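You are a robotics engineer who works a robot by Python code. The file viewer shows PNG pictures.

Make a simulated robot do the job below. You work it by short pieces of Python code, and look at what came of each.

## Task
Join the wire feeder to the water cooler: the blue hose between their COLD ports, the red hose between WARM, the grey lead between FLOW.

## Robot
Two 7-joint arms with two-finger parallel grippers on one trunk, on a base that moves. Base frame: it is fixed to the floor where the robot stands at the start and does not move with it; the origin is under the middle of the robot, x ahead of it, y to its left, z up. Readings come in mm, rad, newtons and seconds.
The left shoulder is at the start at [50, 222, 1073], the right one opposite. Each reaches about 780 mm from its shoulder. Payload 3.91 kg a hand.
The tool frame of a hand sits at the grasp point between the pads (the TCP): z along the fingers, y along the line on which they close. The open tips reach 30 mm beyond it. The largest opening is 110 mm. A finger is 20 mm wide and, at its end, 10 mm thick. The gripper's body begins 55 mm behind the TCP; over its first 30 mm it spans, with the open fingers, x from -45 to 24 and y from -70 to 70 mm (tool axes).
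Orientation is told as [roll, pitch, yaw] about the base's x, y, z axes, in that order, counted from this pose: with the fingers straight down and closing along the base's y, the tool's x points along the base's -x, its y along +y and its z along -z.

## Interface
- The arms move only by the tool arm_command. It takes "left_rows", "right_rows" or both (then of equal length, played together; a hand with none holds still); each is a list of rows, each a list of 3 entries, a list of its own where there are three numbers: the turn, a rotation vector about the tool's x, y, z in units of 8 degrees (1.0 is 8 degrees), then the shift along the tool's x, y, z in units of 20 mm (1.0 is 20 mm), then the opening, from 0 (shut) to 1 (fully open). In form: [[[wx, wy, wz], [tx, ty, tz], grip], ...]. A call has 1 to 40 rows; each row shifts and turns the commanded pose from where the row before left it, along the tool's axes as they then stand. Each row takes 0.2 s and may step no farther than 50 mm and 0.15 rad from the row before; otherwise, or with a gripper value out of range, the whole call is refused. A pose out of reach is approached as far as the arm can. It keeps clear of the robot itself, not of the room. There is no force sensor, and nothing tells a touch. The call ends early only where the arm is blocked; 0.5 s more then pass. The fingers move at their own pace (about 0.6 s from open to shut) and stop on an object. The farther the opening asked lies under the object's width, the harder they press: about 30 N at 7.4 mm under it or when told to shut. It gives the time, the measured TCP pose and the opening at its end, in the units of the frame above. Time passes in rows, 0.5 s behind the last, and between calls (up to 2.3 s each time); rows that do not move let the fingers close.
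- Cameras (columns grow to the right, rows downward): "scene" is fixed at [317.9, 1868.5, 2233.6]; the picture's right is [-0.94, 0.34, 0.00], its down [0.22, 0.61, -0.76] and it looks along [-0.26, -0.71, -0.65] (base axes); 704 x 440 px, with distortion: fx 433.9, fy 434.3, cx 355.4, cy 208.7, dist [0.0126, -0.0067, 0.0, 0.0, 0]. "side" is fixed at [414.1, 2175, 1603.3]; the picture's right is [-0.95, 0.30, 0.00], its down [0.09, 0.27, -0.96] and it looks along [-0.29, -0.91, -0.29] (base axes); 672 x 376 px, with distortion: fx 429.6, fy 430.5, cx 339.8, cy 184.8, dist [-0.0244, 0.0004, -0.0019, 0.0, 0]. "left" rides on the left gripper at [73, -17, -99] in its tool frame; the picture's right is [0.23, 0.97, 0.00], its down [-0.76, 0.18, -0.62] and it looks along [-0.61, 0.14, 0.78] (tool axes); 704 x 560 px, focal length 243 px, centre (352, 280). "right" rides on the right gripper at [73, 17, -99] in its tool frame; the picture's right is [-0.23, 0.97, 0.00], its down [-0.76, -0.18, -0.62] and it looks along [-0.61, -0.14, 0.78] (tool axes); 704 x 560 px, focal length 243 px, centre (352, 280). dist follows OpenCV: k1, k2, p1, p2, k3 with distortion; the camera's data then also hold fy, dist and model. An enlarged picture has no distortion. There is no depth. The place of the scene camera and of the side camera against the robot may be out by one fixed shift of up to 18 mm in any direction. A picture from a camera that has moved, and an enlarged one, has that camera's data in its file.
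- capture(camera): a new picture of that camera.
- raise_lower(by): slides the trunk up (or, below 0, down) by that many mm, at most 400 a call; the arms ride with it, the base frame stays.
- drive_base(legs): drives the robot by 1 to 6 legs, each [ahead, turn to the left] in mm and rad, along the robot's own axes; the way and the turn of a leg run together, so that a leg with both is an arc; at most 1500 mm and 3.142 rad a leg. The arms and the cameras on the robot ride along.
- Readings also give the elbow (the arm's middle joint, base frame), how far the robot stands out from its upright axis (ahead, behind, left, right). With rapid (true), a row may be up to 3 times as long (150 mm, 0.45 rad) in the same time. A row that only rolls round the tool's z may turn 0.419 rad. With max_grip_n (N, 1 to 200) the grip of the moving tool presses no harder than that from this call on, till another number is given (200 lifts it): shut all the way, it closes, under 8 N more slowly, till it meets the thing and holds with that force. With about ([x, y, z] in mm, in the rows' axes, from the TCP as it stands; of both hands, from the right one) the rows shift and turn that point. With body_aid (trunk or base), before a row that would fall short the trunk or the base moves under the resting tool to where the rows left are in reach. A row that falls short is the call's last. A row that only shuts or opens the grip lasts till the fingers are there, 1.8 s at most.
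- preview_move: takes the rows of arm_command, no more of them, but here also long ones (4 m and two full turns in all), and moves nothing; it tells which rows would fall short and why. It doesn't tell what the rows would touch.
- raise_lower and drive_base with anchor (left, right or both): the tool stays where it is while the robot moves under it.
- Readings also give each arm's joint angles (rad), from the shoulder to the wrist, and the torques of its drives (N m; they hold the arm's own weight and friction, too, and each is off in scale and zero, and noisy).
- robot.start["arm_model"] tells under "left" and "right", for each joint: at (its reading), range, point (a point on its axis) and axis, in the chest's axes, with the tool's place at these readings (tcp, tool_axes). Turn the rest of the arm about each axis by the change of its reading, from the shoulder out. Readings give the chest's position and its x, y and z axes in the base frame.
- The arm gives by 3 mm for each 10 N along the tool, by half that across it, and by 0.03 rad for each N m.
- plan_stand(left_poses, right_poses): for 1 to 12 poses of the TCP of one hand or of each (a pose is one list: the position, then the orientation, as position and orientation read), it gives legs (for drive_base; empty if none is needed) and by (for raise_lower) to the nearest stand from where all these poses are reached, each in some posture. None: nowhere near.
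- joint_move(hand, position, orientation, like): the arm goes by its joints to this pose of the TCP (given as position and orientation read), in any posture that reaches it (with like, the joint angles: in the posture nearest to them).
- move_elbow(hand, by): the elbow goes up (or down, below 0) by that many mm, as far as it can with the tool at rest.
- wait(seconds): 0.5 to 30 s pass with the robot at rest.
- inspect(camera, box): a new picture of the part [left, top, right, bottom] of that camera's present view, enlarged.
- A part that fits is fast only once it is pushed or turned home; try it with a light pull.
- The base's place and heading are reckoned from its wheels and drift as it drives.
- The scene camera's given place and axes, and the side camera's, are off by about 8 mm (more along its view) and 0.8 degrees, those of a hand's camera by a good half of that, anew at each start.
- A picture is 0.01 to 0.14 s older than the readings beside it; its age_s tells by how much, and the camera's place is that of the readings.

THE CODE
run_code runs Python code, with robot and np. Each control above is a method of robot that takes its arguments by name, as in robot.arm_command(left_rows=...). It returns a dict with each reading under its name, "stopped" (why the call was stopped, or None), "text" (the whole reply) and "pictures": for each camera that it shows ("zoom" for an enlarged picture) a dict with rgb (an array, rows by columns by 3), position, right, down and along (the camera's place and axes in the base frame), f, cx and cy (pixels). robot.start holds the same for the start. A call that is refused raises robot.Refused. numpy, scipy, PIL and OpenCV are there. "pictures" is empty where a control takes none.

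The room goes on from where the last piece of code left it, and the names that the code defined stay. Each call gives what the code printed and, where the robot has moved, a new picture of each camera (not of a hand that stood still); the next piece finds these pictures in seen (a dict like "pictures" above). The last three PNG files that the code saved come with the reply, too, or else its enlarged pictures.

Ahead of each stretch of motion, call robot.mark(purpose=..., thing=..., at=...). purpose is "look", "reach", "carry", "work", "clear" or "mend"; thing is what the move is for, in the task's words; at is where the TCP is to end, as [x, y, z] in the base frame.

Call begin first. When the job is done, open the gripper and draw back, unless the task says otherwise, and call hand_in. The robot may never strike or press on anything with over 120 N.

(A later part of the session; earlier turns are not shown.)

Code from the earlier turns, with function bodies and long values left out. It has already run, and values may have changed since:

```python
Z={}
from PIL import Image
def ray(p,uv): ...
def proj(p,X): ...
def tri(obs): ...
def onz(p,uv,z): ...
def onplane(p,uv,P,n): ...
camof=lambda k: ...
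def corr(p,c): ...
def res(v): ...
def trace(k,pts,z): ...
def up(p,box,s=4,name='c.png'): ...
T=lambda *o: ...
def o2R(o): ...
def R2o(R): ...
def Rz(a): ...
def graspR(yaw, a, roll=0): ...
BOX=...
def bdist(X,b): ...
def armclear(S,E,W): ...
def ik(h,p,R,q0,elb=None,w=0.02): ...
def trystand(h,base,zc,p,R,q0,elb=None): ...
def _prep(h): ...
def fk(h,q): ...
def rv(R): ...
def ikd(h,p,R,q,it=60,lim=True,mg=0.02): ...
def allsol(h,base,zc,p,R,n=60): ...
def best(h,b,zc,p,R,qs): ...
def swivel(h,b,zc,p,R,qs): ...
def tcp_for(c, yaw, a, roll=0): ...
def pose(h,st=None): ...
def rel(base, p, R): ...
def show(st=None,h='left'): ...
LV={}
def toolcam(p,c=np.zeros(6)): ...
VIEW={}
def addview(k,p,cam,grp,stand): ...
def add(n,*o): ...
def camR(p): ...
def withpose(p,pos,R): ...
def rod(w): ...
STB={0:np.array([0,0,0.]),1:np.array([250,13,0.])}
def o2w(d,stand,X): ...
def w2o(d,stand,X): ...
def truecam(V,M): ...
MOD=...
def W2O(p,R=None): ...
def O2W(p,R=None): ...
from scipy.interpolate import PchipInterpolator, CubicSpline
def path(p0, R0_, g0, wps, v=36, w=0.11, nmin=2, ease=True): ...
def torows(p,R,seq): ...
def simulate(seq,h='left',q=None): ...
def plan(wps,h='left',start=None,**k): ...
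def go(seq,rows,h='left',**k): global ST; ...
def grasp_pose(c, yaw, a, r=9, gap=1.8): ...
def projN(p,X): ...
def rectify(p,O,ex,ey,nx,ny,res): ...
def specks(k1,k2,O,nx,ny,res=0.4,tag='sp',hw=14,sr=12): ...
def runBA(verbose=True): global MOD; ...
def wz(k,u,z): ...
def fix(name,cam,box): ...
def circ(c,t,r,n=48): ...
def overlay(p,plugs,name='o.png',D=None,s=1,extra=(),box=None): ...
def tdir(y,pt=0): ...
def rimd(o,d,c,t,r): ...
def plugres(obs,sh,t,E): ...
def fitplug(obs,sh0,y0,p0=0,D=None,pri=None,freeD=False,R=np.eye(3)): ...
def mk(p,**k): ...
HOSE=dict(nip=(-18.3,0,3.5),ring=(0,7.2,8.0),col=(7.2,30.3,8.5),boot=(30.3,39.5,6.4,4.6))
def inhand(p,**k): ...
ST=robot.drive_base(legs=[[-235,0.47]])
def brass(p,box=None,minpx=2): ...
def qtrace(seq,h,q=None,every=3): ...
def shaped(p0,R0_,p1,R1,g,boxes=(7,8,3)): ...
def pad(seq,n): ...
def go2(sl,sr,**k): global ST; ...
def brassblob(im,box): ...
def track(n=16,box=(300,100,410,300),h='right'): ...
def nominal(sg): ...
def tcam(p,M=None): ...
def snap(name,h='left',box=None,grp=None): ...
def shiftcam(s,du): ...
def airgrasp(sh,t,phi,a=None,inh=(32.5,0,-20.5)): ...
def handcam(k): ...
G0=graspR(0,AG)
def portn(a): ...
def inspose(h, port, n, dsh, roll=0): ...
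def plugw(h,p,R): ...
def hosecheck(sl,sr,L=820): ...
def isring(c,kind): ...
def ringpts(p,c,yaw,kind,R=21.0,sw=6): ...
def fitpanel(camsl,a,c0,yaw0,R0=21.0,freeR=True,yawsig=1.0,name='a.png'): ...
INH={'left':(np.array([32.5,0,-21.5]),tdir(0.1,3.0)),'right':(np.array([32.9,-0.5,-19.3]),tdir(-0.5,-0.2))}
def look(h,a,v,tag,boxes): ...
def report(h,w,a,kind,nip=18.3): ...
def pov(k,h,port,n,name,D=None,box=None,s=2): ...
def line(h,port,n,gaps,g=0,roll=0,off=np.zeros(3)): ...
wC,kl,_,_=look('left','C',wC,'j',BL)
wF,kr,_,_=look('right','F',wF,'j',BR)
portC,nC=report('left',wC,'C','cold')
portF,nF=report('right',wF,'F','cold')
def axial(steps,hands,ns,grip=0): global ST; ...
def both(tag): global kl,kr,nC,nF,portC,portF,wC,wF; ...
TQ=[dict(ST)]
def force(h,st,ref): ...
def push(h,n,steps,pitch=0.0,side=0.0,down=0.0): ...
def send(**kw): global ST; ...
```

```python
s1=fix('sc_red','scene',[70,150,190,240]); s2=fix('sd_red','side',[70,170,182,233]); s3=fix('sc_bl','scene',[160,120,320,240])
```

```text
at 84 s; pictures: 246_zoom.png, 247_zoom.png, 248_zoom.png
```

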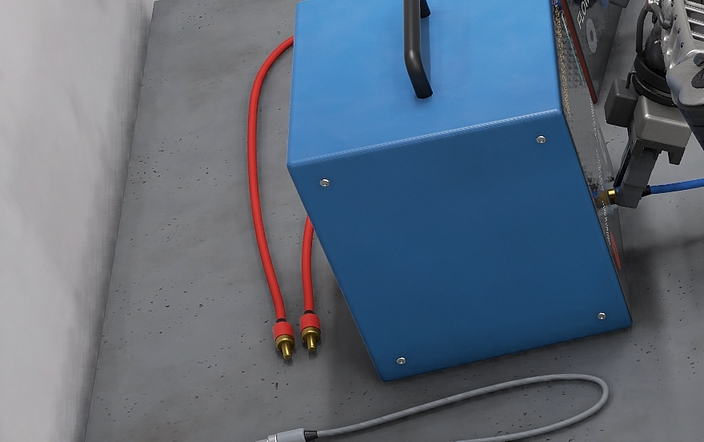

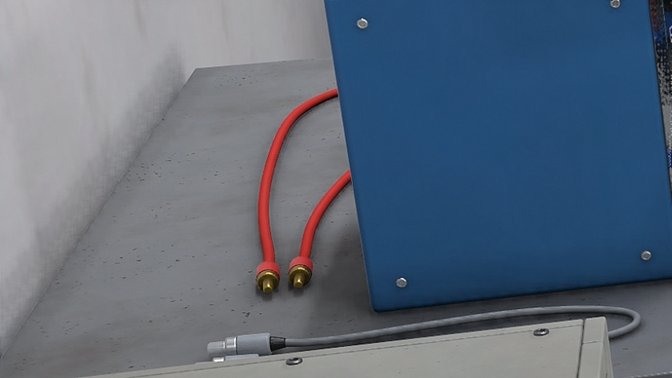

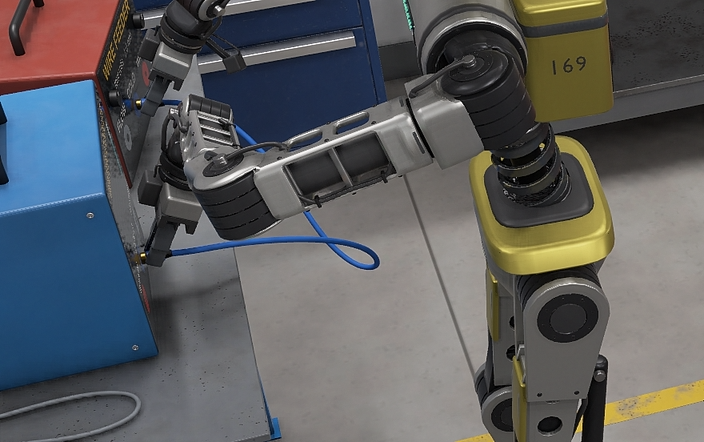

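```python
for nm,u,v_ in (('r1 tip',(288,359),(267,291)),('r1 col',(283,331),(268,270)),('r2 tip',(311,349),(298,287)),('r2 col',(310,322),(301,264))):
    print(nm,onz(s1,u,856.5),onz(s2,v_,856.5))
X=np.array([onz(s1,u,853) for u in ((281,316),(275,285),(262,240),(255,190),(252,130),(257,85),(272,56),(292,41))]); print(X[:,:2])
X=np.array([onz(s1,u,853) for u in ((309,305),(307,275),(307,245),(311,220))]); print(X[:,:2])
sz=truecam(VIEW['sd_z'],MOD); Image.fromarray(Z['sd_z']['rgb']).save('a.png')
print(tri([(s3,(378,263)),(truecam(VIEW['side0'],MOD),(247.5,217))]))
print('cooler back',MOD['X']['Cbbl'],MOD['X']['Cbtl'],MOD['X']['Cbtr'])
```

```text
r1 tip [846.3  82.2 856.5] [846.8  82.2 856.5]
r1 col [853.1  37.3 856.5] [854.   31.5 856.5]
r2 tip [826.4  74.2 856.5] [824.7  80.3 856.5]
r2 col [829.2  31.8 856.5] [830.8  24.9 856.5]
[[ 857.6    8.1]
 [ 865.9  -44.4]
 [ 882.5 -125.4]
 [ 894.7 -217.7]
 [ 904.8 -333.8]
 [ 905.3 -423.9]
 [ 893.  -480.2]
 [ 873.3 -505.4]]
[[ 832.7   -0.5]
 [ 836.7  -50.5]
 [ 839.1 -101.5]
 [ 837.2 -143.9]]
(array([ 220.5, -158.1,  703.3]), [9.1, 9.1])
cooler back [762.9 136.2 850.1] [ 762.7  135.9 1105.3] [ 769.3 -141.2 1104.9]
at 84 s; pictures: a.png
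```

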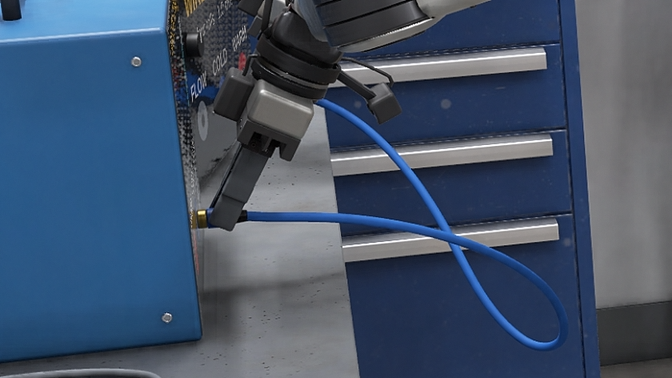

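```python
tc=tcam(LV['e_full'])
print('rail corners',[onplane(tc,u,[24,0,0],np.array([1.,0,0])) for u in ((157,308),(103,375),(518,357),(553,421))])
ql=[np.array([q1,q2,q3,1.2,1.5,-1.0,2.0]) for q1,q2,q3 in ((1.4,.9,-2.0),(1.1,1.0,-1.5),(.8,1.0,-1.0),(.3,.8,-.3))]
for hd,y in ((-30,80),(-45,90),(-45,50)):
    th=np.radians(hd); off=50*np.cos(th)-172*np.sin(th); x=423-35-off
    print('left',hd,round(x),y)
    for nm,c,yw,a in (('nip',[847,73],94,-25),('nip',[847,73],94,-35),('nip2',[935,240],85,-25),('re',[935,170],85,32),('re',[935,210],85,32),('re',[910,210],85,32),('re',[935,240],85,32),('re',[910,250],85,32)):
        p,R=grasp_pose(c,yw,a)
        print('    ',nm,c,yw,a,swivel('left',(x,y,th),1243,p,R,ql))
```

```text
rail corners [array([ 24. , -53.7, -55.7]), array([ 24. , -53.2, -74. ]), array([ 24. ,  52.9, -55. ]), array([ 24. ,  51.2, -74.5])]
left -30 259 80
     nip [847, 73] 94 -25 [(40, [1.3, 0.97, -1.81, 1.39, 1.81, -0.73, 2.42]), [40, 40, 38, 35]]
     nip [847, 73] 94 -35 [(58, [1.19, 1.03, -1.72, 1.38, 2.03, -0.61, 2.16]), [58, 58, 57, 55]]
     nip2 [935, 240] 85 -25 [(130, [1.05, 0.94, -1.33, 0.64, 2.01, -1.21, 1.51]), [130, 130, 130, 129]]
     re [935, 170] 85 32 [(-24, [1.31, 0.33, -2.06, 0.4, 1.52, -1.41, 2.19]), [-24, -29, -32, -32]]
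     re [935, 210] 85 32 [(11, [1.24, 0.52, -1.72, 0.62, 1.18, -1.48, 2.22]), [11, 11, 10, 7]]
     re [910, 210] 85 32 [(19, [1.25, 0.64, -1.72, 0.87, 1.17, -1.52, 2.36]), [19, 19, 17, 13]]
     re [935, 240] 85 32 [(36, [1.24, 0.62, -1.72, 0.71, 1.17, -1.47, 2.23]), [36, 36, 34, 32]]
     re [910, 250] 85 32 [(48, [1.24, 0.75, -1.72, 0.96, 1.15, -1.5, 2.35]), [48, 47, 45, 43]]
left -45 231 90
     nip [847, 73] 94 -25 [(40, [1.27, 1.32, -1.85, 1.47, 1.91, -0.65, 2.35]), [40, 39, 39, 36]]
     nip [847, 73] 94 -35 [(58, [1.13, 1.36, -1.76, 1.45, 2.24, -0.53, 2.0]), [58, 58, 57, 56]]
     nip2 [935, 240] 85 -25 [(123, [1.08, 1.25, -1.76, 0.68, 2.51, -1.1, 1.35]), [123, 122, 119, 111]]
     re [935, 170] 85 32 [(0, [1.35, 0.77, -2.09, 0.72, 1.53, -1.37, 2.32]), [0, -7, -11, -16]]
     re [935, 210] 85 32 [(20, [1.37, 0.89, -2.11, 0.83, 1.5, -1.33, 2.32]), [20, 20, 19, 16]]
     re [910, 210] 85 32 [(22, [0.97, 1.0, -1.29, 1.03, 1.0, -1.59, 2.35]), [22, 22, 22, 18]]
     re [935, 240] 85 32 [(41, [0.98, 0.99, -1.29, 0.88, 1.0, -1.53, 2.23]), [41, 40, 39, 37]]
     re [910, 250] 85 32 [(48, [0.91, 1.1, -1.27, 1.08, 1.02, -1.55, 2.33]), [48, 48, 45, 45]]
left -45 231 50
     nip [847, 73] 94 -25 [(37, [0.88, 1.41, -1.43, 1.49, 1.89, -0.71, 2.26]), [37, 37, 37, 34]]
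     nip [847, 73] 94 -35 [(56, [0.75, 1.44, -1.36, 1.45, 2.26, -0.59, 1.9]), [56, 56, 56, 54]]
     nip2 [935, 240] 85 -25 [(96, [1.03, 1.25, -1.79, 0.54, 2.62, -1.18, 1.22]), [96, 95, 91, 82]]
     re [935, 170] 85 32 [(4, [1.37, 0.89, -2.11, 0.83, 1.5, -1.33, 2.32]), [4, -7, -14, -19]]
     re [935, 210] 85 32 [(17, [1.38, 0.99, -2.13, 0.89, 1.48, -1.29, 2.3]), [17, 15, 13, 10]]
     re [910, 210] 85 32 [(17, [1.43, 1.06, -2.15, 1.08, 1.42, -1.31, 2.41]), [17, 16, 16, 13]]
     re [935, 240] 85 32 [(33, [0.92, 1.08, -1.26, 0.92, 1.02, -1.48, 2.2]), [33, 33, 33, 30]]
     re [910, 250] 85 32 [(41, [0.86, 1.18, -1.25, 1.11, 1.04, -1.49, 2.29]), [41, 41, 39, 38]]
at 84 s; pictures: none, as the robot has not moved
```

```python
def curve_tri(pa,ua,pb,ub):
    ub=np.array(ub,float); s=np.r_[0,np.cumsum(np.linalg.norm(np.diff(ub,axis=0),axis=1))]; f=CubicSpline(s,ub); U=f(np.linspace(0,s[-1],150)); out=[]
    for u in ua:
        c=[tri([(pa,u),(pb,w)]) for w in U]; i=int(np.argmin([x[1][0] for x in c])); out.append(np.r_[c[i][0],c[i][1][0]])
    return np.array(out)
BS=curve_tri(sz,[(260,216),(330,218),(400,226),(450,237),(500,258),(540,285),(560,315)],s3,[(165,254),(200,248),(250,241),(300,239),(340,241),(365,248),(377,258)]); print(BS)
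def basepath(b,legs,n=12):
    x,y,h=b; out=[(x,y,h)]
    for d,t in legs:
        for i in range(n*5):
            h+=t/(n*5)/2; x+=d/(n*5)*np.cos(h); y+=d/(n*5)*np.sin(h); h+=t/(n*5)/2
            if i%5==4: out.append((x,y,h))
    return np.array(out)
def baseclear(bp,pts):
    o=[]
    for x,y,h in bp:
        L=(pts[:,:2]-[x,y])@Rz(h)[:2,:2]; d=np.maximum(np.abs(L-[-10,0])-[75,175],0); 
        hip=np.array([x,y])+np.array([[50,172],[50,-172],[-80,172]])@Rz(h)[:2,:2].T
        leg=(np.array([[445,258]])-[x,y])@Rz(h)[:2,:2]; dl=np.linalg.norm(np.maximum(np.abs(leg-[-15,0])-[110,232],0))
        o.append((np.linalg.norm(d,axis=1).min(),421-hip[:,0].max(),dl))
    return np.array(o).min(0)
strand=np.r_[BS[:,:3],[[215,-200,720]]]
for legs in ([[120,0.45],[100,-1.18]],[[90,0.75],[130,-1.48]],[[60,0.7],[60,0],[105,-1.45]],[[175,0.2],[32,-0.93]]):
    bp=basepath(ST['robot x, y, heading'],legs); print(legs,np.round(bp[-1],2),baseclear(bp,strand))
```

```text
[[ 487.9   -8.2  903.6    0.3]
 [ 431.2  -22.7  891.2    0.1]
 [ 374.3  -38.9  872.6    0.5]
 [ 332.2  -52.7  853.4    0.4]
 [ 288.2  -82.3  818.7    0.3]
 [ 252.8 -113.2  777.8    0. ]
 [ 234.4 -145.5  734.1    0.2]]
[[120, 0.45], [100, -1.18]] [240.2  77.1  -0.8] [35.9 23.5 30.8]
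[[90, 0.75], [130, -1.48]] [232.3  97.6  -0.8] [58.8 31.4 24.9]
[[60, 0.7], [60, 0], [105, -1.45]] [230.5 120.8  -0.8] [67.2 31.5  9.7]
[[175, 0.2], [32, -0.93]] [234.2  73.4  -0.8] [ 0.6 29.5 32.4]
at 84 s; pictures: none, as the robot has not moved
```

```python
LEGS=[[105,0.55],[108,-1.28]]; bp=basepath(ST['robot x, y, heading'],LEGS); A2=bp[-1]; print(A2.round(2).tolist(),baseclear(bp,strand))
pL,RL=rel(A2,[835,205,1170],graspR(92,-30)); print(pL,R2o(RL).round(2).tolist())
def release_seq(h,wps,g=40,**k):
    p,R=pose(h); n=W2O(np.zeros(3),np.eye(3))[1]@(nC if h=='left' else nF)
    return [(p,R,g)]+path(p,R,g,[(p-n*22+[0,0,30],R,g)]+wps,**k)
sl=release_seq('left',[(np.array([420,90,1090.]),graspR(25,22),40),(np.array([400,330,1170.]),graspR(80,-5),35),(pL,RL,30)],w=0.125,v=40)
b=ST['robot x, y, heading']; pR=np.array([b[0],b[1],0])+Rz(b[2])@[335,-290,1230]
sr=release_seq('right',[(np.array([410,-350,1060.]),graspR(-15,25),50),(pR,graspR(-25,5),70)],v=30)
print(len(sl),len(sr)); qtrace(sl,'left',every=3); qtrace(sr,'right',every=4)
n=max(len(sl),len(sr))
print(robot.preview_move(left_rows=torows(*pose('left'),pad(sl,n)),right_rows=torows(*pose('right'),pad(sr,n)))['text'])
```

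```text
[231.33, 83.36, -0.79] [46.6 32.4 29.7]
[ 399.1  569.3 1170. ] [0.0, 0.52, 2.34]
26 16
0 0.0 [1.31, 0.04, -1.75, 1.45, 0.8, -1.36, 1.65] elbow [ 380.7  269.9 1162.9] wrist [ 412.8   -9.3 1096.9] 89
3 0.0 [1.4, 0.07, -1.65, 1.68, 0.91, -1.6, 1.8] elbow [ 387.5  279.2 1189.4] wrist [ 376.1   -8.2 1164.8] 130
6 0.0 [1.48, 0.26, -1.44, 1.97, 1.18, -1.91, 2.07] elbow [ 389.2  334.2 1219.3] wrist [ 354.5   50.2 1257. ] 179
9 0.1 [1.49, 0.5, -1.25, 2.1, 1.42, -1.99, 2.28] elbow [ 371.   406.  1227.6] wrist [ 368.7  128.7 1307.7] 218
12 0.0 [1.49, 0.81, -1.09, 2.14, 1.65, -1.98, 2.4] elbow [ 324.4  485.  1233.8] wrist [ 385.6  225.4 1344.3] 262
15 0.0 [1.44, 1.12, -0.98, 2.09, 1.8, -1.95, 2.42] elbow [ 255.   546.5 1234.4] wrist [ 400.9  330.9 1359.3] 315
18 0.0 [1.34, 1.45, -0.92, 2.02, 1.87, -1.78, 2.36] elbow [ 165.   585.1 1242.9] wrist [ 387.4  439.5 1355.5] 388
21 0.0 [1.29, 1.71, -0.96, 1.87, 1.96, -1.59, 2.29] elbow [  92.3  593.  1260.4] wrist [ 362.9  541.8 1347. ] 416
24 0.0 [1.28, 1.83, -1.05, 1.68, 2.06, -1.47, 2.26] elbow [  58.4  590.2 1269.5] wrist [ 336.8  627.5 1336.1] 419
25 0.2 [1.28, 1.84, -1.06, 1.65, 2.07, -1.46, 2.26] elbow [  55.9  589.8 1270. ] wrist [ 333.2  637.9 1334.6] 419
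0 0.0 [1.58, 1.3, -2.12, 1.66, -2.12, 0.58, -2.28] elbow [ 147.  -435.9 1233.5] wrist [ 388.6 -379.6 1085.6] 110
4 0.0 [1.76, 1.52, -2.04, 1.95, -2.03, 0.91, -2.37] elbow [  85.3 -446.1 1240.3] wrist [ 350.3 -360.7 1163.6] 181
8 0.0 [1.96, 1.56, -1.86, 2.17, -1.79, 1.4, -2.28] elbow [  74.7 -446.6 1246.3] wrist [ 329.6 -312.9 1268.8] 273
12 0.0 [2.13, 1.37, -1.7, 2.17, -1.4, 1.77, -2.01] elbow [ 120.2 -439.3 1283.2] wrist [ 328.2 -258.7 1369.7] 323
15 0.3 [2.21, 1.21, -1.64, 2.1, -1.18, 1.89, -1.83] elbow [ 151.6 -425.4 1315.2] wrist [ 332.5 -226.  1419.3] 350
every row is in reach
at 84 s; pictures: scene, side
```

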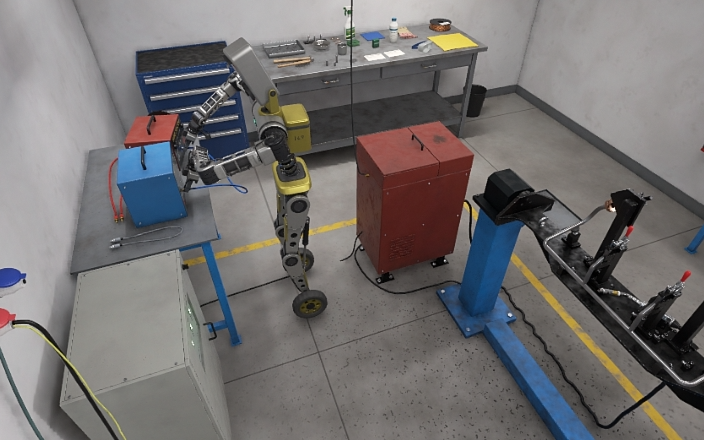

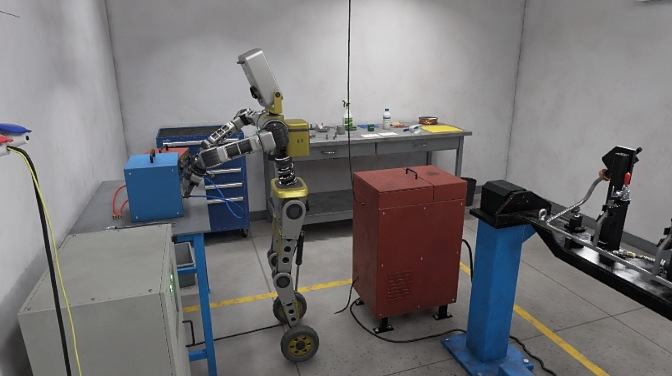

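```python
robot.mark(purpose='clear',thing='blue hose',at=sl[6][0].tolist())
go2(sl[:7],sr[:7])
snap('l_u1','left',box=[230,60,500,276]); snap('r_u1','right',box=[210,60,480,276])
```

```text
t 85.9 stopped None | pos [422.2, 77.5, 1081.6] ori [0.001, -0.397, 0.394] w 39.5 | q [1.665, 0.26, -1.614, 1.965, 1.314, -1.735, 2.133] elbow [386.6, 333.7, 1268.5] | base [30.2, 76.1, -0.059] chest [31.3, 76.8, 1242.7]
   err [-0.6 -0.2 -0.2] [0.003, 0.002, 0.003] world [ 422.2   77.5 1081.6]
t 85.9 stopped None | pos [414.1, -357.2, 1047.3] ori [0.006, -0.458, -0.246] w 48.6 | q [1.831, 1.585, -1.92, 2.094, -1.932, 1.15, -2.363] elbow [68.1, -443.9, 1238.4] | base [30.2, 76.1, -0.059] chest [31.3, 76.8, 1242.7]
   err [-2.6  0.5  1.7] [0.005, -0.004, 0.009] world [ 414.1 -357.2 1047.3]
at 86 s; pictures: scene, right, left, side, 252_zoom.png, 253_zoom.png
```

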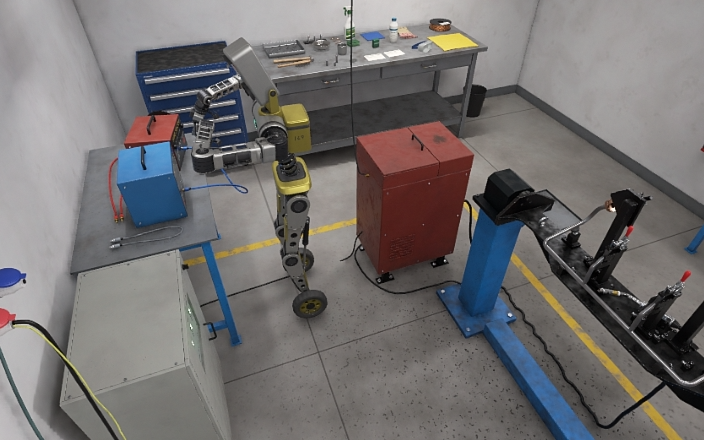

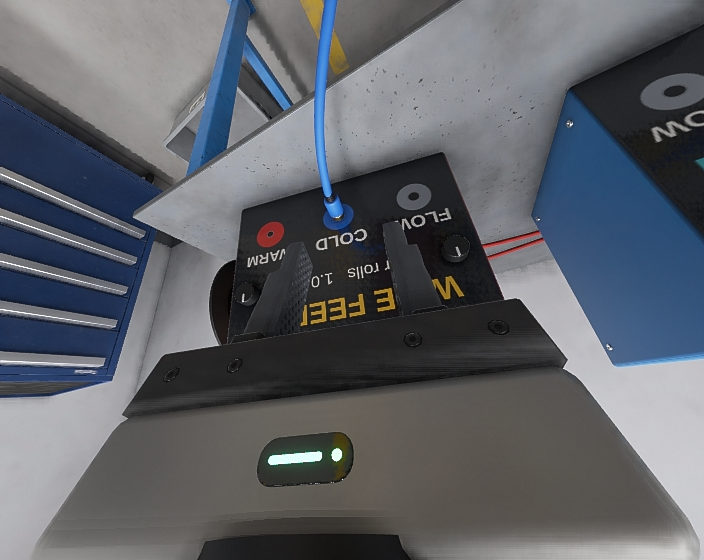

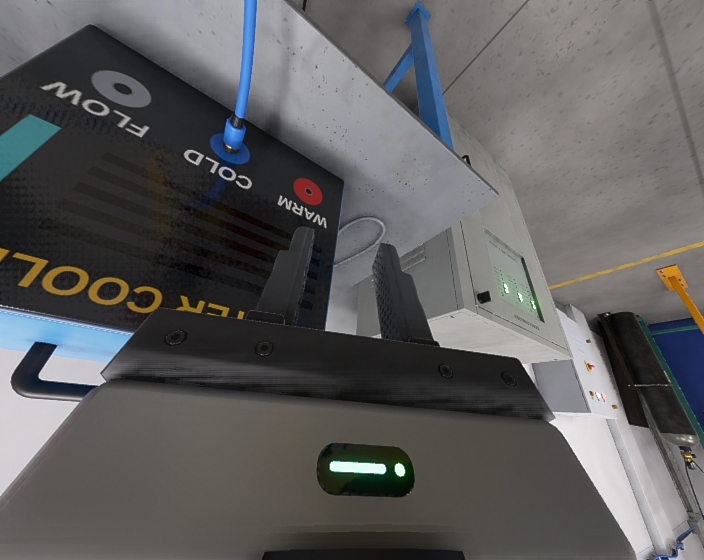

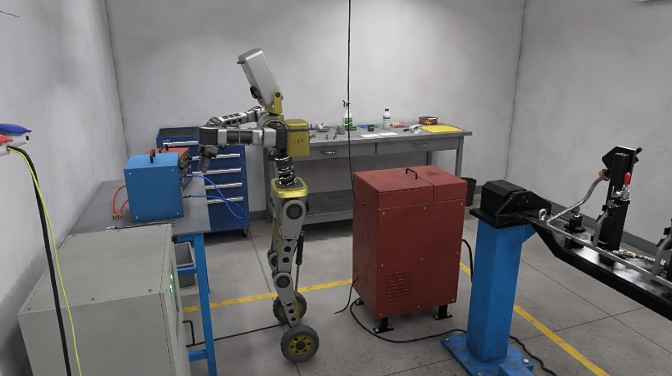

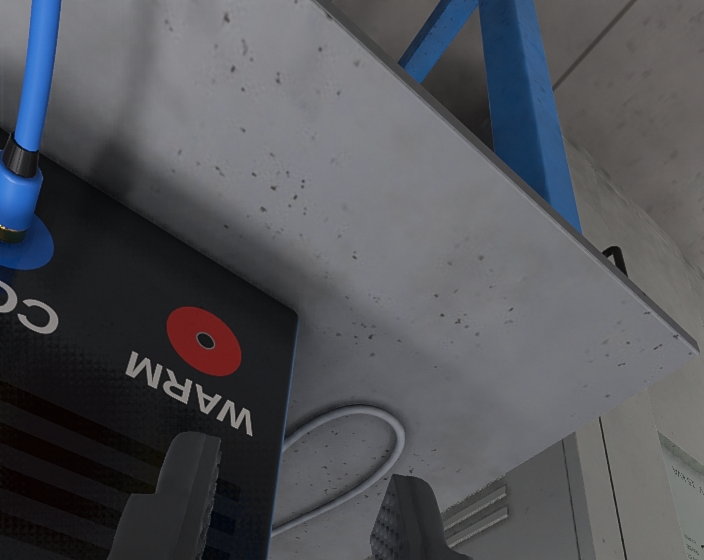

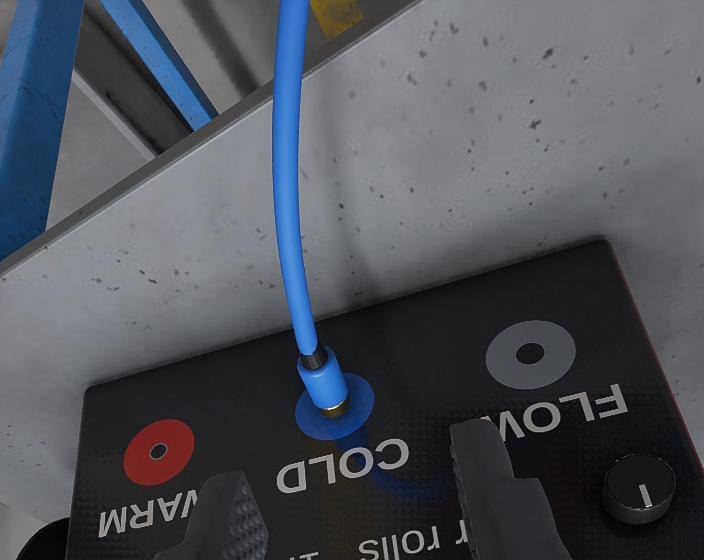

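```python
snap('l_u2','left',box=[60,50,340,274]); snap('l_u3','left',box=[175,90,285,178]); snap('r_u3','right',box=[285,165,395,253])
uC=fitpanel([handcam(k) for k in ('l_u1','l_u2','l_u3')],'C',wC[:3],wC[3],19.08,False)
uF=fitpanel([handcam(k) for k in ('r_u1','r_u3')],'F',wF[:3],wF[3],19.08,False)
overlay(handcam('l_u3'),[(uC[:3],tdir(uC[3]))],'a.png',{k:HOSE[k] for k in ('ring','col')},2,box=(200,130,500,500))
overlay(handcam('r_u3'),[(uF[:3],tdir(uF[3]))],'b.png',{k:HOSE[k] for k in ('ring','col')},2,box=(200,130,500,500))
```

```text
C cold [537.63, -8.5, 909.18] yaw 0.85 R 19.1 n [('cold', 22), ('warm', 72), ('flow', 72), ('cold', 62), ('warm', 72), ('cold', 62)] med 0.05
F cold [518.99, -404.81, 908.06] yaw -11.23 R 19.08 n [('cold', 51), ('warm', 72), ('cold', 55)] med 0.04
at 86 s; pictures: a.png, b.png
```

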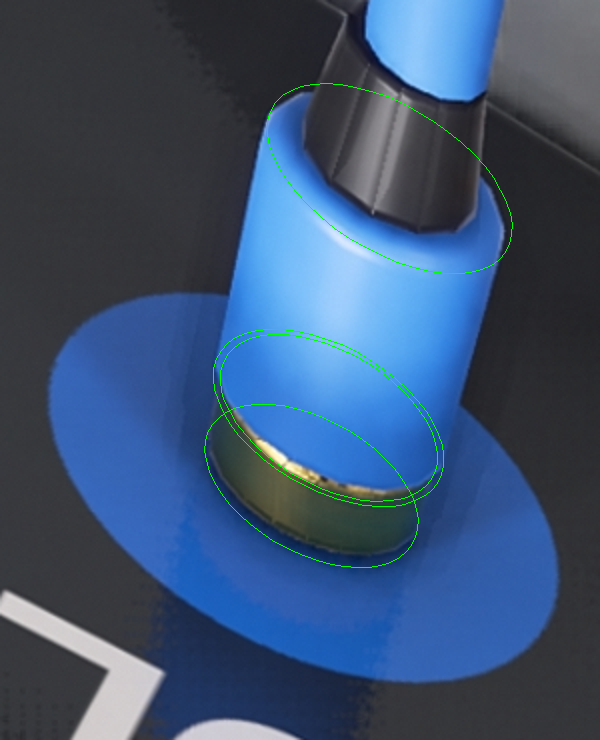

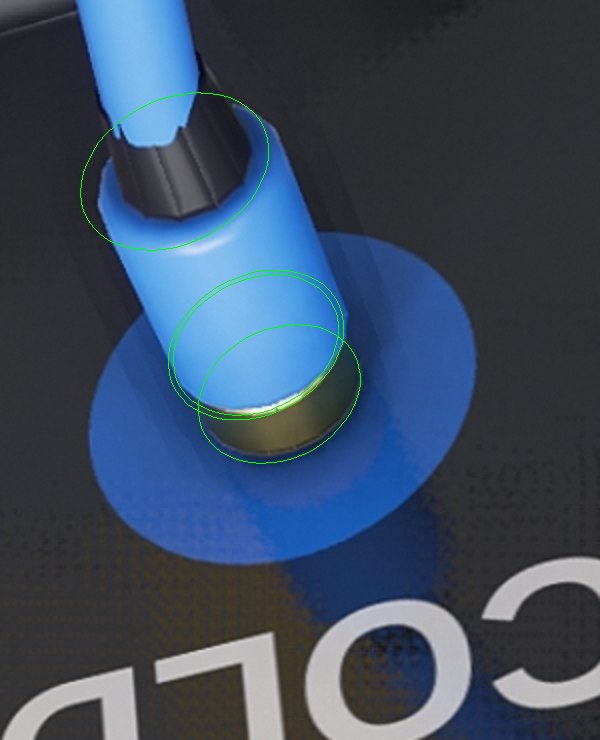

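```python
robot.mark(purpose='reach',thing='red hose plug',at=[847,85,880])
go2(sl[7:],sr[7:])
if ST['stopped'] is None:
    ST=robot.drive_base(legs=LEGS); print(ST['text'])
    b=ST['robot x, y, heading']; STB[3]=np.array([b[0],b[1],0.]); MOD['st'][3]=np.zeros(3); CUR=3
    snap('g_full'); snap('g_pl',box=[230,0,530,240])
```

```text
t 90.2 stopped None | pos [397.5, 569.7, 1168.0] ori [-0.004, 0.528, 2.336] w 30.2 | q [1.639, 1.801, -1.312, 1.646, 1.984, -1.55, 2.3] elbow [65.5, 588.6, 1241.2] | base [30.2, 76.1, -0.059] chest [32.9, 75.1, 1239.2]
   err [-1.6  0.4 -2. ] [-0.001, -0.006, 0.002] world [ 397.5  569.7 1168. ]
t 90.2 stopped None | pos [350.8, -233.1, 1229.9] ori [-0.002, -0.084, -0.438] w 69.5 | q [2.227, 1.201, -1.653, 2.08, -1.175, 1.888, -1.836] elbow [156.3, -425.1, 1314.8] | base [30.2, 76.1, -0.059] chest [32.9, 75.1, 1239.2]
   err [ 3.1  0.  -0.1] [-0.0, 0.004, -0.002] world [ 350.8 -233.1 1229.9]
t: 98.8
left_position: [762.0, 372.6, 1168.8]
left_orientation: [-0.002, 0.525, 1.871]
left_width: 30.2
left_joint angles: [1.632, 1.799, -1.307, 1.646, 1.984, -1.552, 2.3]
left_joint torques: [2.2, -0.97, 4.62, -0.47, 0.41, 0.29, 0.0]
left_elbow: [473.6, 542.3, 1240.2]
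right_position: [359.3, -322.7, 1230.3]
right_orientation: [-0.002, -0.083, -0.906]
right_width: 69.5
right_joint angles: [2.222, 1.203, -1.646, 2.08, -1.176, 1.89, -1.836]
right_joint torques: [6.99, -4.01, 5.01, -2.24, -0.08, -0.05, 0.01]
right_elbow: [100.0, -407.3, 1314.4]
trunk travel left (down, up): [-481.0, 1.0]
robot x, y, heading: [212.1, 94.3, -0.527]
stands out: [379.0, 293.0, 627.0, 556.0]
chest position: [212.2, 96.6, 1238.5]
chest axes: [[0.8661, -0.4998, 0.0], [0.4998, 0.8661, 0.0], [0.0, 0.0, 1.0]]
stopped in leg 2: the robot was blocked (the scanner: something stands in the base's way); the commanded pose is now the measured one
at 99 s; pictures: scene, right, left, side, 261_zoom.png
```

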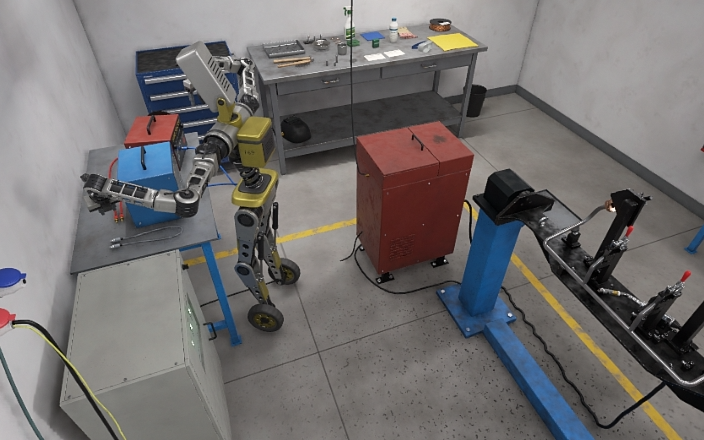

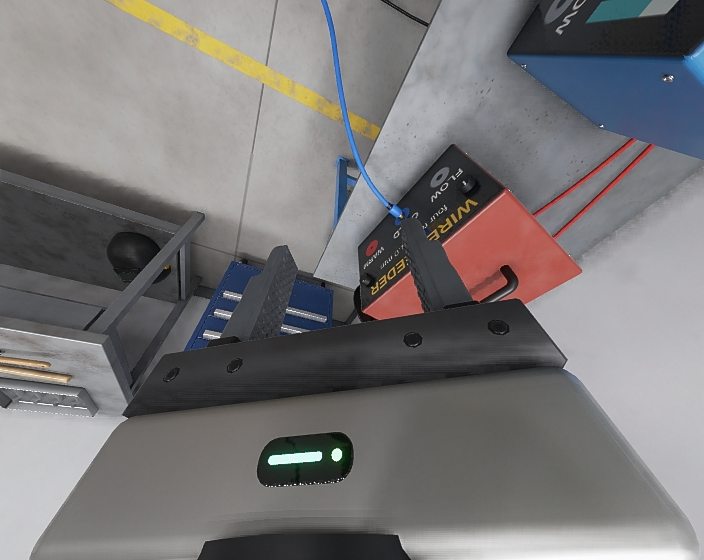

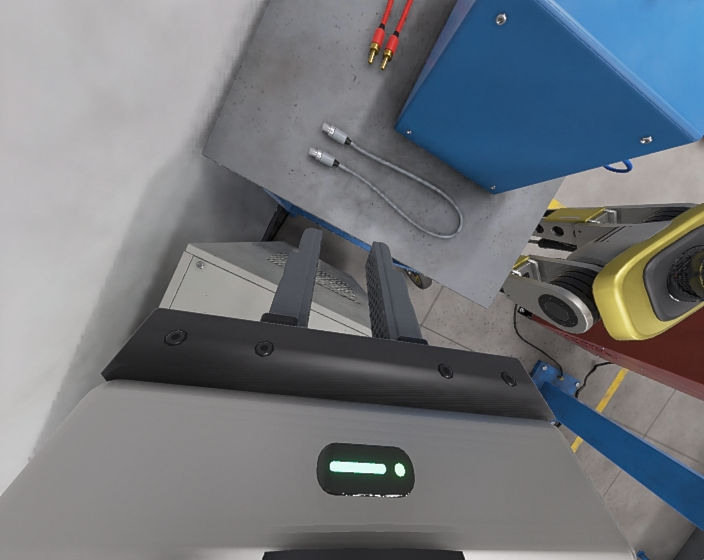

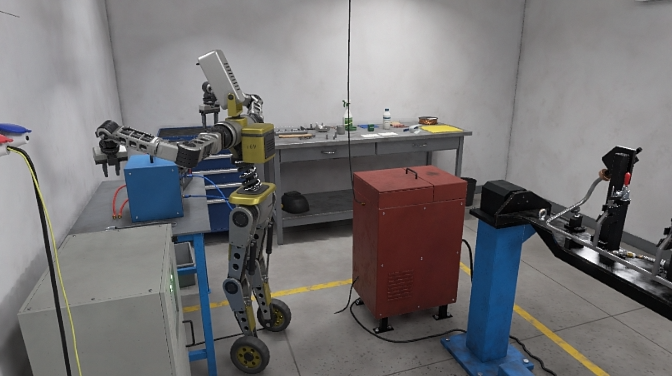

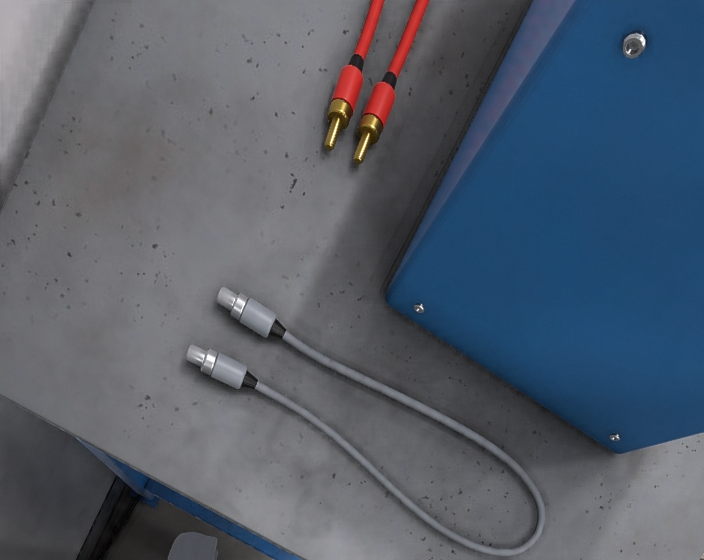

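```python
add('s_bt',('g_pl',(634,45))); add('s_bb',('g_pl',(419,308))); add('s_fb',('g_pl',(615,437))); add('s_ft',('g_full',(646.5,140)))
add('g1tip',('g_pl',(220,293))); add('g1rear',('g_pl',(284,335))); add('g2rear',('g_pl',(256,384))); add('r2tip',('g_pl',(358,162)))
for k in ('g_full','g_pl'): VIEW[k]['p']=handcam.__call__(k)|{} if False else VIEW[k]['p']
runBA(False)
def hw(k,u,z): return onz(handcam(k),u,z)
for nm,u in (('r1 tip',(329,149)),('r1 sh',(338,115)),('r1 col',(347,85)),('r1 boot',(358,56)),('r2 tip',(358,162)),('r2 col',(379,100)),('g1',(220,293)),('g2',(189,351))): print(nm,hw('g_pl',u,856.5),wz('g_pl',u,856.5))
b=ST['robot x, y, heading']; bw=O2W([b[0],b[1],0]); BW=(bw[0],bw[1],b[2]+MOD['st'][3][2]); print(BW)
for zc in (1243,1190):
  for nm,c,yw,a in (('nip',[847,73],96,-30),('nip2',[905,290],75,-15),('re',[895,265],85,32),('re',[895,265],70,32),('re',[905,270],80,32),('re',[890,280],85,32),('re',[915,250],70,32)):
    p,R=grasp_pose(c,yw,a); print(zc,nm,c,yw,a,swivel('left',BW,zc,p,R,ql))
```

```text
cost 27.4 ex [ -5.2   3.   -6.1 848.4  -0.4   0.4  -0. ]
scene [-8.2  0.5 -7.8] [-0.12, 0.22, 0.23]
side [-4.6  7.5 -6.7] [0.29, -0.15, -0.22]
left [ 1.8 -3.2 -4.4] [-0.14, 0.88, 0.2]
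right [ 3.2 -0.8 -4.1] [0.12, 0.28, 0.11]
stand 1 [6.  2.1] 0.12
stand 3 [5.  4.2] 0.23
grp {'b': ([-0.4, -0.1, 0.3], [-0.3, 0.4, 0.2]), 'l98.8': ([0.0, 0.0, 0.1], [0.0, -0.3, -0.0]), 'left0': ([0.0, -0.1, 0.1], [0.7, 0.0, -0.4]), 'left1': ([0.1, -0.1, 0.1], [-0.1, -0.7, 0.5]), 'right0': ([-0.3, 0.0, 0.0], [0.1, 0.4, -0.1]), 'right1': ([0.1, 0.1, 0.1], [0.1, -0.3, 0.0])}
Cftl [ 536.   131.7 1105.3] [('sc_c', [1.4, 3.9])]
fingers [[4.6, -3.2], [3.8, 3.7], [-0.8, -3.2], [-3.9, 1.8], [-3.6, -3.4], [3.2, -4.6], [4.4, 3.0], [-5.1, -3.4]]
r1 tip [846.9  78.  856.5] [845.5  77.9 856.5]
r1 sh [851.8  56.4 856.5] [850.4  56.4 856.5]
r1 col [855.5  37.2 856.5] [854.   37.2 856.5]
r1 boot [857.6  17.9 856.5] [856.2  17.9 856.5]
r2 tip [825.6  73.6 856.5] [824.2  73.6 856.5]
r2 col [832.1  32.3 856.5] [830.7  32.3 856.5]
g1 [868.2 199.4 856.5] [867.1 199.2 856.5]
g2 [869.2 244.6 856.5] [868.2 244.3 856.5]
(np.float64(217.09224030823844), np.float64(98.53408362660528), np.float64(-0.5229635805639093))
1243 nip [847, 73] 96 -30 [(44, [1.24, 0.87, -1.72, 1.16, 1.99, -0.73, 2.22]), [44, 43, 42, 39]]
1243 nip2 [905, 290] 75 -15 [(128, [0.98, 0.76, -0.63, 0.41, 1.21, -1.44, 1.3]), [128, 128, 128, 128]]
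1243 re [895, 265] 85 32 [(37, [1.24, 0.63, -1.72, 0.71, 1.17, -1.46, 2.22]), [37, 37, 35, 34]]
1243 re [895, 265] 70 32 [(39, [1.25, 0.76, -1.74, 0.98, 1.07, -1.39, 2.14]), [39, 39, 37, 36]]
1243 re [905, 270] 80 32 [(43, [1.24, 0.65, -1.72, 0.72, 1.15, -1.41, 2.14]), [43, 42, 40, 39]]
1243 re [890, 280] 85 32 [(50, [1.24, 0.7, -1.72, 0.79, 1.17, -1.46, 2.24]), [50, 50, 47, 47]]
1243 re [915, 250] 70 32 [(31, [1.25, 0.64, -1.73, 0.78, 1.1, -1.36, 2.06]), [31, 31, 28, 28]]
1190 nip [847, 73] 96 -30 [(45, [1.36, 0.94, -1.74, 1.27, 1.94, -0.81, 2.33]), [45, 44, 43, 40]]
1190 nip2 [905, 290] 75 -15 [(128, [1.37, 0.96, -1.78, 0.65, 2.08, -1.29, 1.42]), [128, 128, 128, 119]]
1190 re [895, 265] 85 32 [(45, [1.34, 0.73, -1.7, 0.88, 1.16, -1.58, 2.24]), [45, 45, 43, 42]]
1190 re [895, 265] 70 32 [(42, [1.35, 0.84, -1.72, 1.11, 1.08, -1.5, 2.14]), [42, 42, 41, 40]]
1190 re [905, 270] 80 32 [(50, [1.34, 0.74, -1.71, 0.89, 1.14, -1.53, 2.16]), [50, 50, 48, 47]]
1190 re [890, 280] 85 32 [(56, [1.34, 0.78, -1.7, 0.95, 1.16, -1.58, 2.25]), [56, 56, 54, 53]]
1190 re [915, 250] 70 32 [(38, [1.35, 0.73, -1.72, 0.94, 1.1, -1.48, 2.07]), [38, 37, 35, 35]]
at 99 s; pictures: none, as the robot has not moved
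```

```python
def bodyclear(h,q,st=None):
    st=st or ST; b=st['robot x, y, heading']; B=Rz(b[2]); c=np.array(st['chest position']); P_,R_,pts,ax=fk(h,np.array(q))
    W_=[pts[5]+s*40*ax[5]+circ(np.zeros(3),ax[5],37,16) for s in (-1,1)]
    Hd=np.array([[x,y,z] for x in (-22,24) for y in (-56,56) for z in (-55,-105)]+[[-53,y,z] for y in (-30,30) for z in (-71,-112)]+[[x,y,z] for x in (60,92) for y in (-35,35) for z in (-88,-115)],float)
    X=np.vstack(W_+[P_+Hd@R_.T,circ(P_-130*R_[:,2],R_[:,2],46,16)])@B.T+c; X=np.array([O2W(x) for x in X])
    return round(min(bdist(X,k).min() for k in BOX if k!='bench'))
BOX['cooler']=([651.5,-4,976],[115.5,139,129.5],np.radians(1))
c=np.array([850.4,56.4])+13.5*tdir(100)[:2]
pg,Rg=grasp_pose(c,95,-30,r=8.5,gap=1.8); print(pg)
robot.mark(purpose='reach',thing='red hose plug',at=W2O(pg).tolist())
seq,rows=plan([(pg+[5,110,170],graspR(97,-30),20),(pg-38*Rg[:,2],Rg,12.5)],v=36); q=qtrace(seq,'left'); print(bodyclear('left',q))
q2=qtrace([W2O(pg,Rg)+(0,)],'left',q); print(bodyclear('left',q2))
go(seq,rows)
snap('h_full'); snap('h_pl',box=[290,160,410,256]); 
```

```text
[847.1  80.2 880.6]
0 0.2 [1.63, 1.77, -1.31, 1.64, 1.98, -1.53, 2.31] elbow [ 483.4  544.8 1241.4] wrist [ 744.6  459.2 1329.6] 202
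3 0.0 [1.57, 1.54, -1.39, 1.56, 1.94, -1.38, 2.34] elbow [ 544.9  511.  1242.1] wrist [ 798.3  382.2 1292.6] 202
6 0.0 [1.48, 1.32, -1.46, 1.45, 1.92, -1.22, 2.31] elbow [ 593.8  467.2 1232.4] wrist [ 835.1  308.9 1238.1] 194
9 0.0 [1.37, 1.15, -1.52, 1.39, 1.9, -1.05, 2.31] elbow [ 621.5  428.8 1212. ] wrist [ 841.6  246.6 1170.3] 115
12 0.0 [1.24, 0.98, -1.56, 1.27, 1.88, -0.87, 2.29] elbow [ 638.6  387.1 1179.1] wrist [ 838.3  199.1 1089.2] 61
13 0.2 [1.22, 0.96, -1.56, 1.25, 1.88, -0.85, 2.28] elbow [ 639.8  381.5 1173.9] wrist [ 837.   193.8 1078. ] 57
21
0 0.0 [1.16, 0.86, -1.57, 1.14, 1.89, -0.8, 2.24] elbow [ 644.1  356.8 1156. ] wrist [ 838.8  174.8 1045.2] 44
22
t 103.0 stopped None | pos [839.6, 91.4, 915.2] ori [0.0, 0.527, 1.651] w 12.6 | q [1.206, 0.955, -1.545, 1.255, 1.866, -0.859, 2.281] elbow [635.0, 374.6, 1173.9] | base [212.1, 94.3, -0.527] chest [213.2, 95.4, 1240.2]
   err [-0.9 -1.   1.7] [-0.003, -0.0, -0.003] world [844.6  98.2 915.2]
at 103 s; pictures: scene, left, side, 265_zoom.png
```

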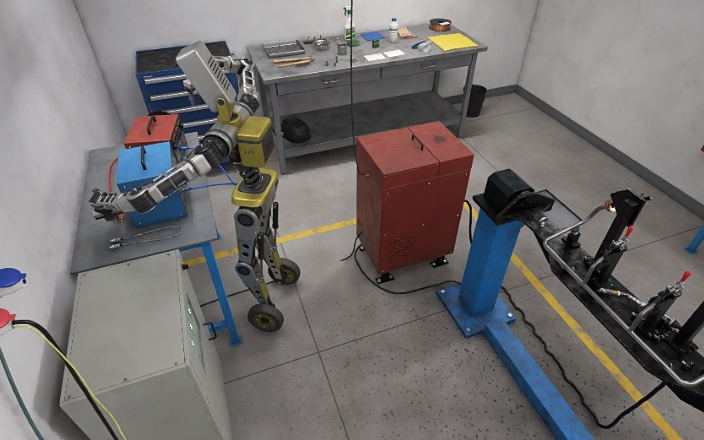

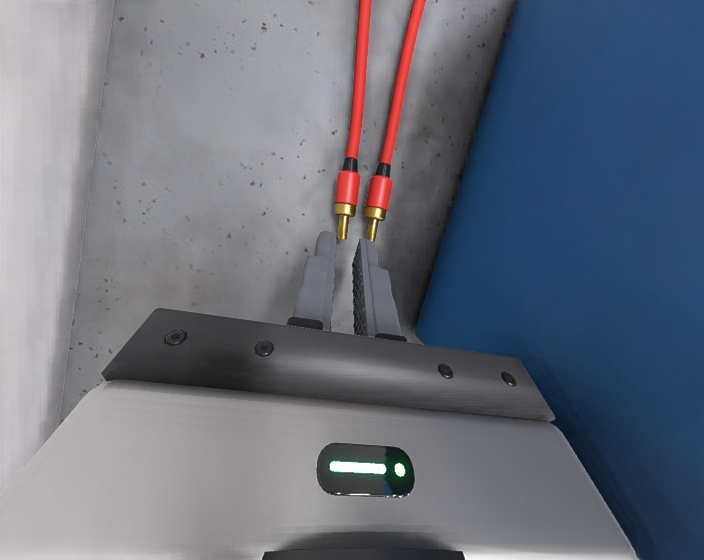

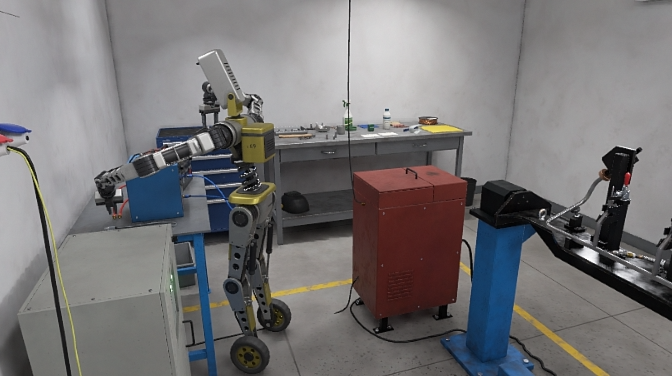

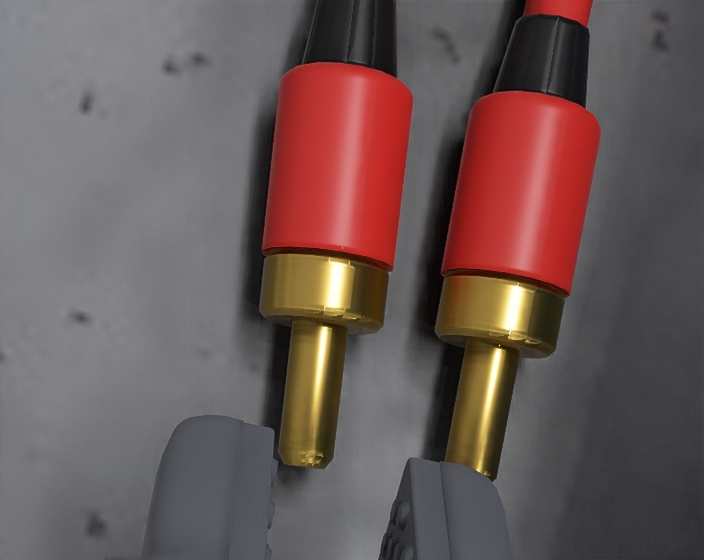

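```python
hc=handcam('h_pl')
o=mk(hc,s_col=[(277,110),(264,235),(412,110),(397,245)],s_ring=[(261,285),(387,295)],f_ring=[(275,323),(365,334)],s_nip=[(290,340),(281,440),(346,345),(336,445)],f_nip=[(305,468)])
sh1,t1,_=fitplug(o,[851,56,856.5],100,0,pri=lambda sh,t,y,p:[(sh[2]-856.7)/0.7,p/1])
o=mk(hc,s_col=[(467,135),(444,255),(599,140),(574,275)],s_ring=[(438,305),(563,322)],f_ring=[(450,343),(540,358)],s_nip=[(463,360),(449,440),(517,365),(503,450)])
sh2,t2_,_=fitplug(o,[828,55,856.5],100,0,pri=lambda sh,t,y,p:[(sh[2]-856.7)/0.7,p/1])
c=(sh1+13.5*t1)[:2]; ey=tdir(95+90); print('lateral to plug 2',(sh2+4*t2_-np.r_[c,856])@ey,(sh2+18*t2_-np.r_[c,856])@ey)
pg,Rg=grasp_pose(c,96,-30,r=8.5,gap=1.8); print(pg)
robot.mark(purpose='reach',thing='red hose plug',at=W2O(pg).tolist())
seq,rows=plan([(pg-14*Rg[:,2],Rg,12.5),(pg,Rg,12.5)],v=14); seq+=[(seq[-1][0],seq[-1][1],0)]; rows=torows(*pose('left'),seq)
go(seq,rows)
snap('i_pl',box=[280,170,430,290])
```

```text
shoulder [849.4  59.3 856.5] tip [846.5  77.4 856.5] yaw,pitch [99.4  0.2] res [-0.2 -0.2 -0.1 -0.   0.1 -0.1  0.  -0.   0.2 -0.  -0.   0.1 -0. ] 
shoulder [827.2  55.4 856.6] tip [825.3  73.6 856.7] yaw,pitch [95.9  0.2] res [-0.2 -0.1 -0.2 -0.1  0.1  0.2  0.  -0.   0.1  0.  -0.1  0.1] 
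lateral to plug 2 21.58857455094087 21.80961155444794
[846.1  83.2 880.6]
t 104.9 stopped None | pos [840.7, 76.8, 881.3] ori [-0.002, 0.524, 1.672] w 6.1 | q [1.145, 0.871, -1.541, 1.159, 1.857, -0.801, 2.269] elbow [637.9, 355.6, 1154.8] | base [212.1, 94.3, -0.527] chest [213.2, 95.4, 1240.2]
   err [-0.4  0.4  0.7] [-0.0, -0.002, 0.002] world [845.8  83.6 881.3]
at 105 s; pictures: scene, left, side, 268_zoom.png
```

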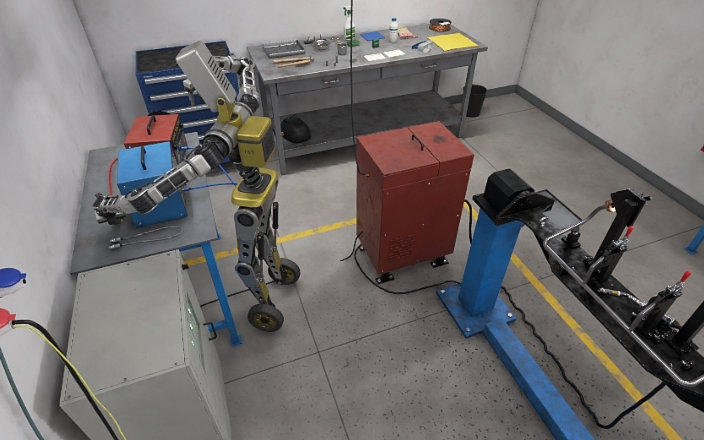

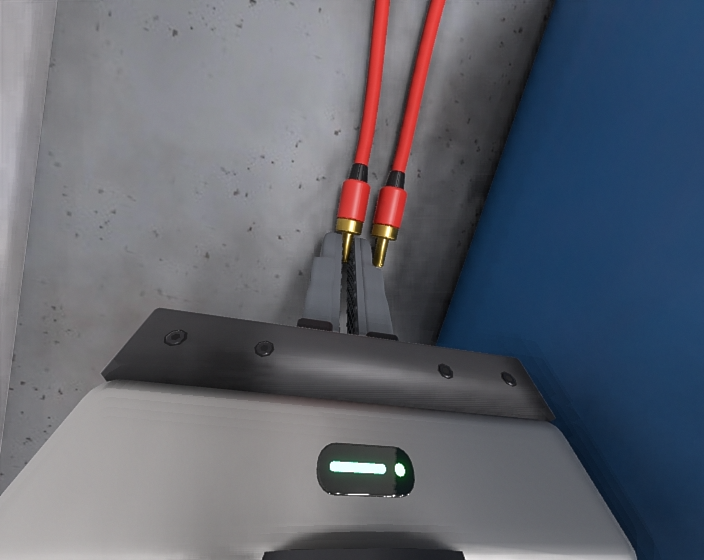

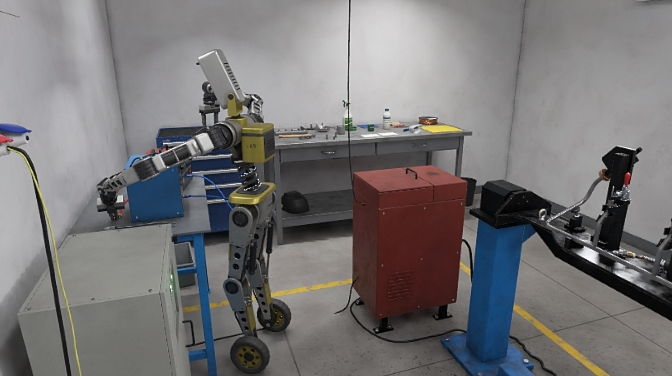

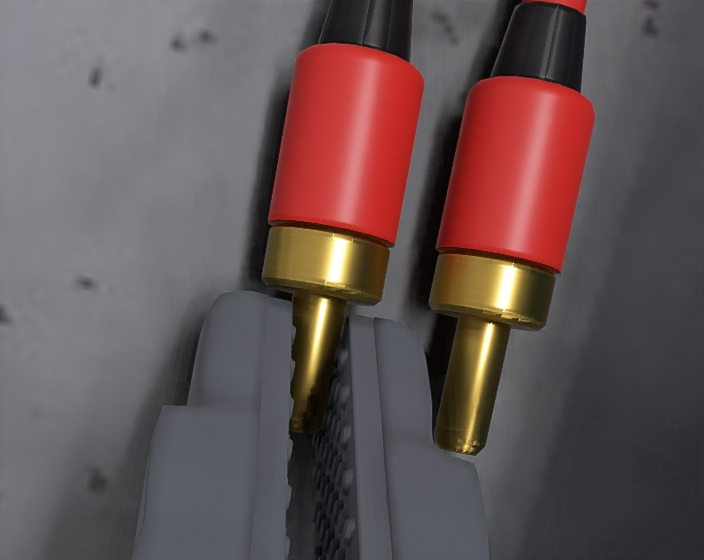

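```python
c3=np.array([890,304.]); p3,R3=grasp_pose(c3,92,-30,r=8.5,gap=2.2)
robot.mark(purpose='carry',thing='red hose plug',at=W2O(p3).tolist())
seq,rows=plan([(grasp_pose([885,150],90,-30,gap=20)+(0,)),(grasp_pose([895,235],90,-30,gap=20)+(0,)),(p3,R3,0)],v=28); q=qtrace(seq,'left',every=2); print(len(seq))
SEQ=seq
go(seq[:6],rows[:6])
snap('j_full')
```

```text
0 0.3 [1.14, 0.89, -1.53, 1.14, 1.88, -0.82, 2.22] elbow [ 642.2  363.2 1156.5] wrist [ 842.7  185.5 1048.9] 53
2 0.0 [1.14, 0.89, -1.47, 0.98, 1.98, -0.96, 1.98] elbow [ 642.2  365.  1158.7] wrist [ 874.9  224.6 1061.3] 97
4 0.0 [1.12, 0.93, -1.43, 0.88, 2.05, -1.05, 1.8] elbow [ 638.   376.5 1159.5] wrist [ 890.3  274.4 1063.3] 139
6 0.0 [1.09, 0.99, -1.4, 0.8, 2.1, -1.12, 1.66] elbow [ 631.   393.  1160.9] wrist [ 895.   328.5 1063.3] 138
8 0.0 [1.04, 1.04, -1.37, 0.72, 2.16, -1.16, 1.54] elbow [ 622.9  407.2 1158.6] wrist [ 891.   380.8 1054.8] 98
10 0.1 [1.0, 1.05, -1.35, 0.65, 2.2, -1.17, 1.47] elbow [ 618.9  411.8 1154.6] wrist [ 886.2  409.2 1045.6] 77
11
t 107.0 stopped None | pos [890.9, 199.2, 899.5] ori [0.0, 0.521, 1.567] w 5.7 | q [1.122, 0.948, -1.424, 0.822, 2.079, -1.091, 1.728] elbow [629.2, 376.7, 1161.2] | base [212.1, 94.3, -0.527] chest [213.3, 95.4, 1239.8]
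   err [ 1.8 -0.4  0.7] [0.003, -0.0, 0.0] world [895.5 206.2 899.5]
at 107 s; pictures: scene, left, side
```

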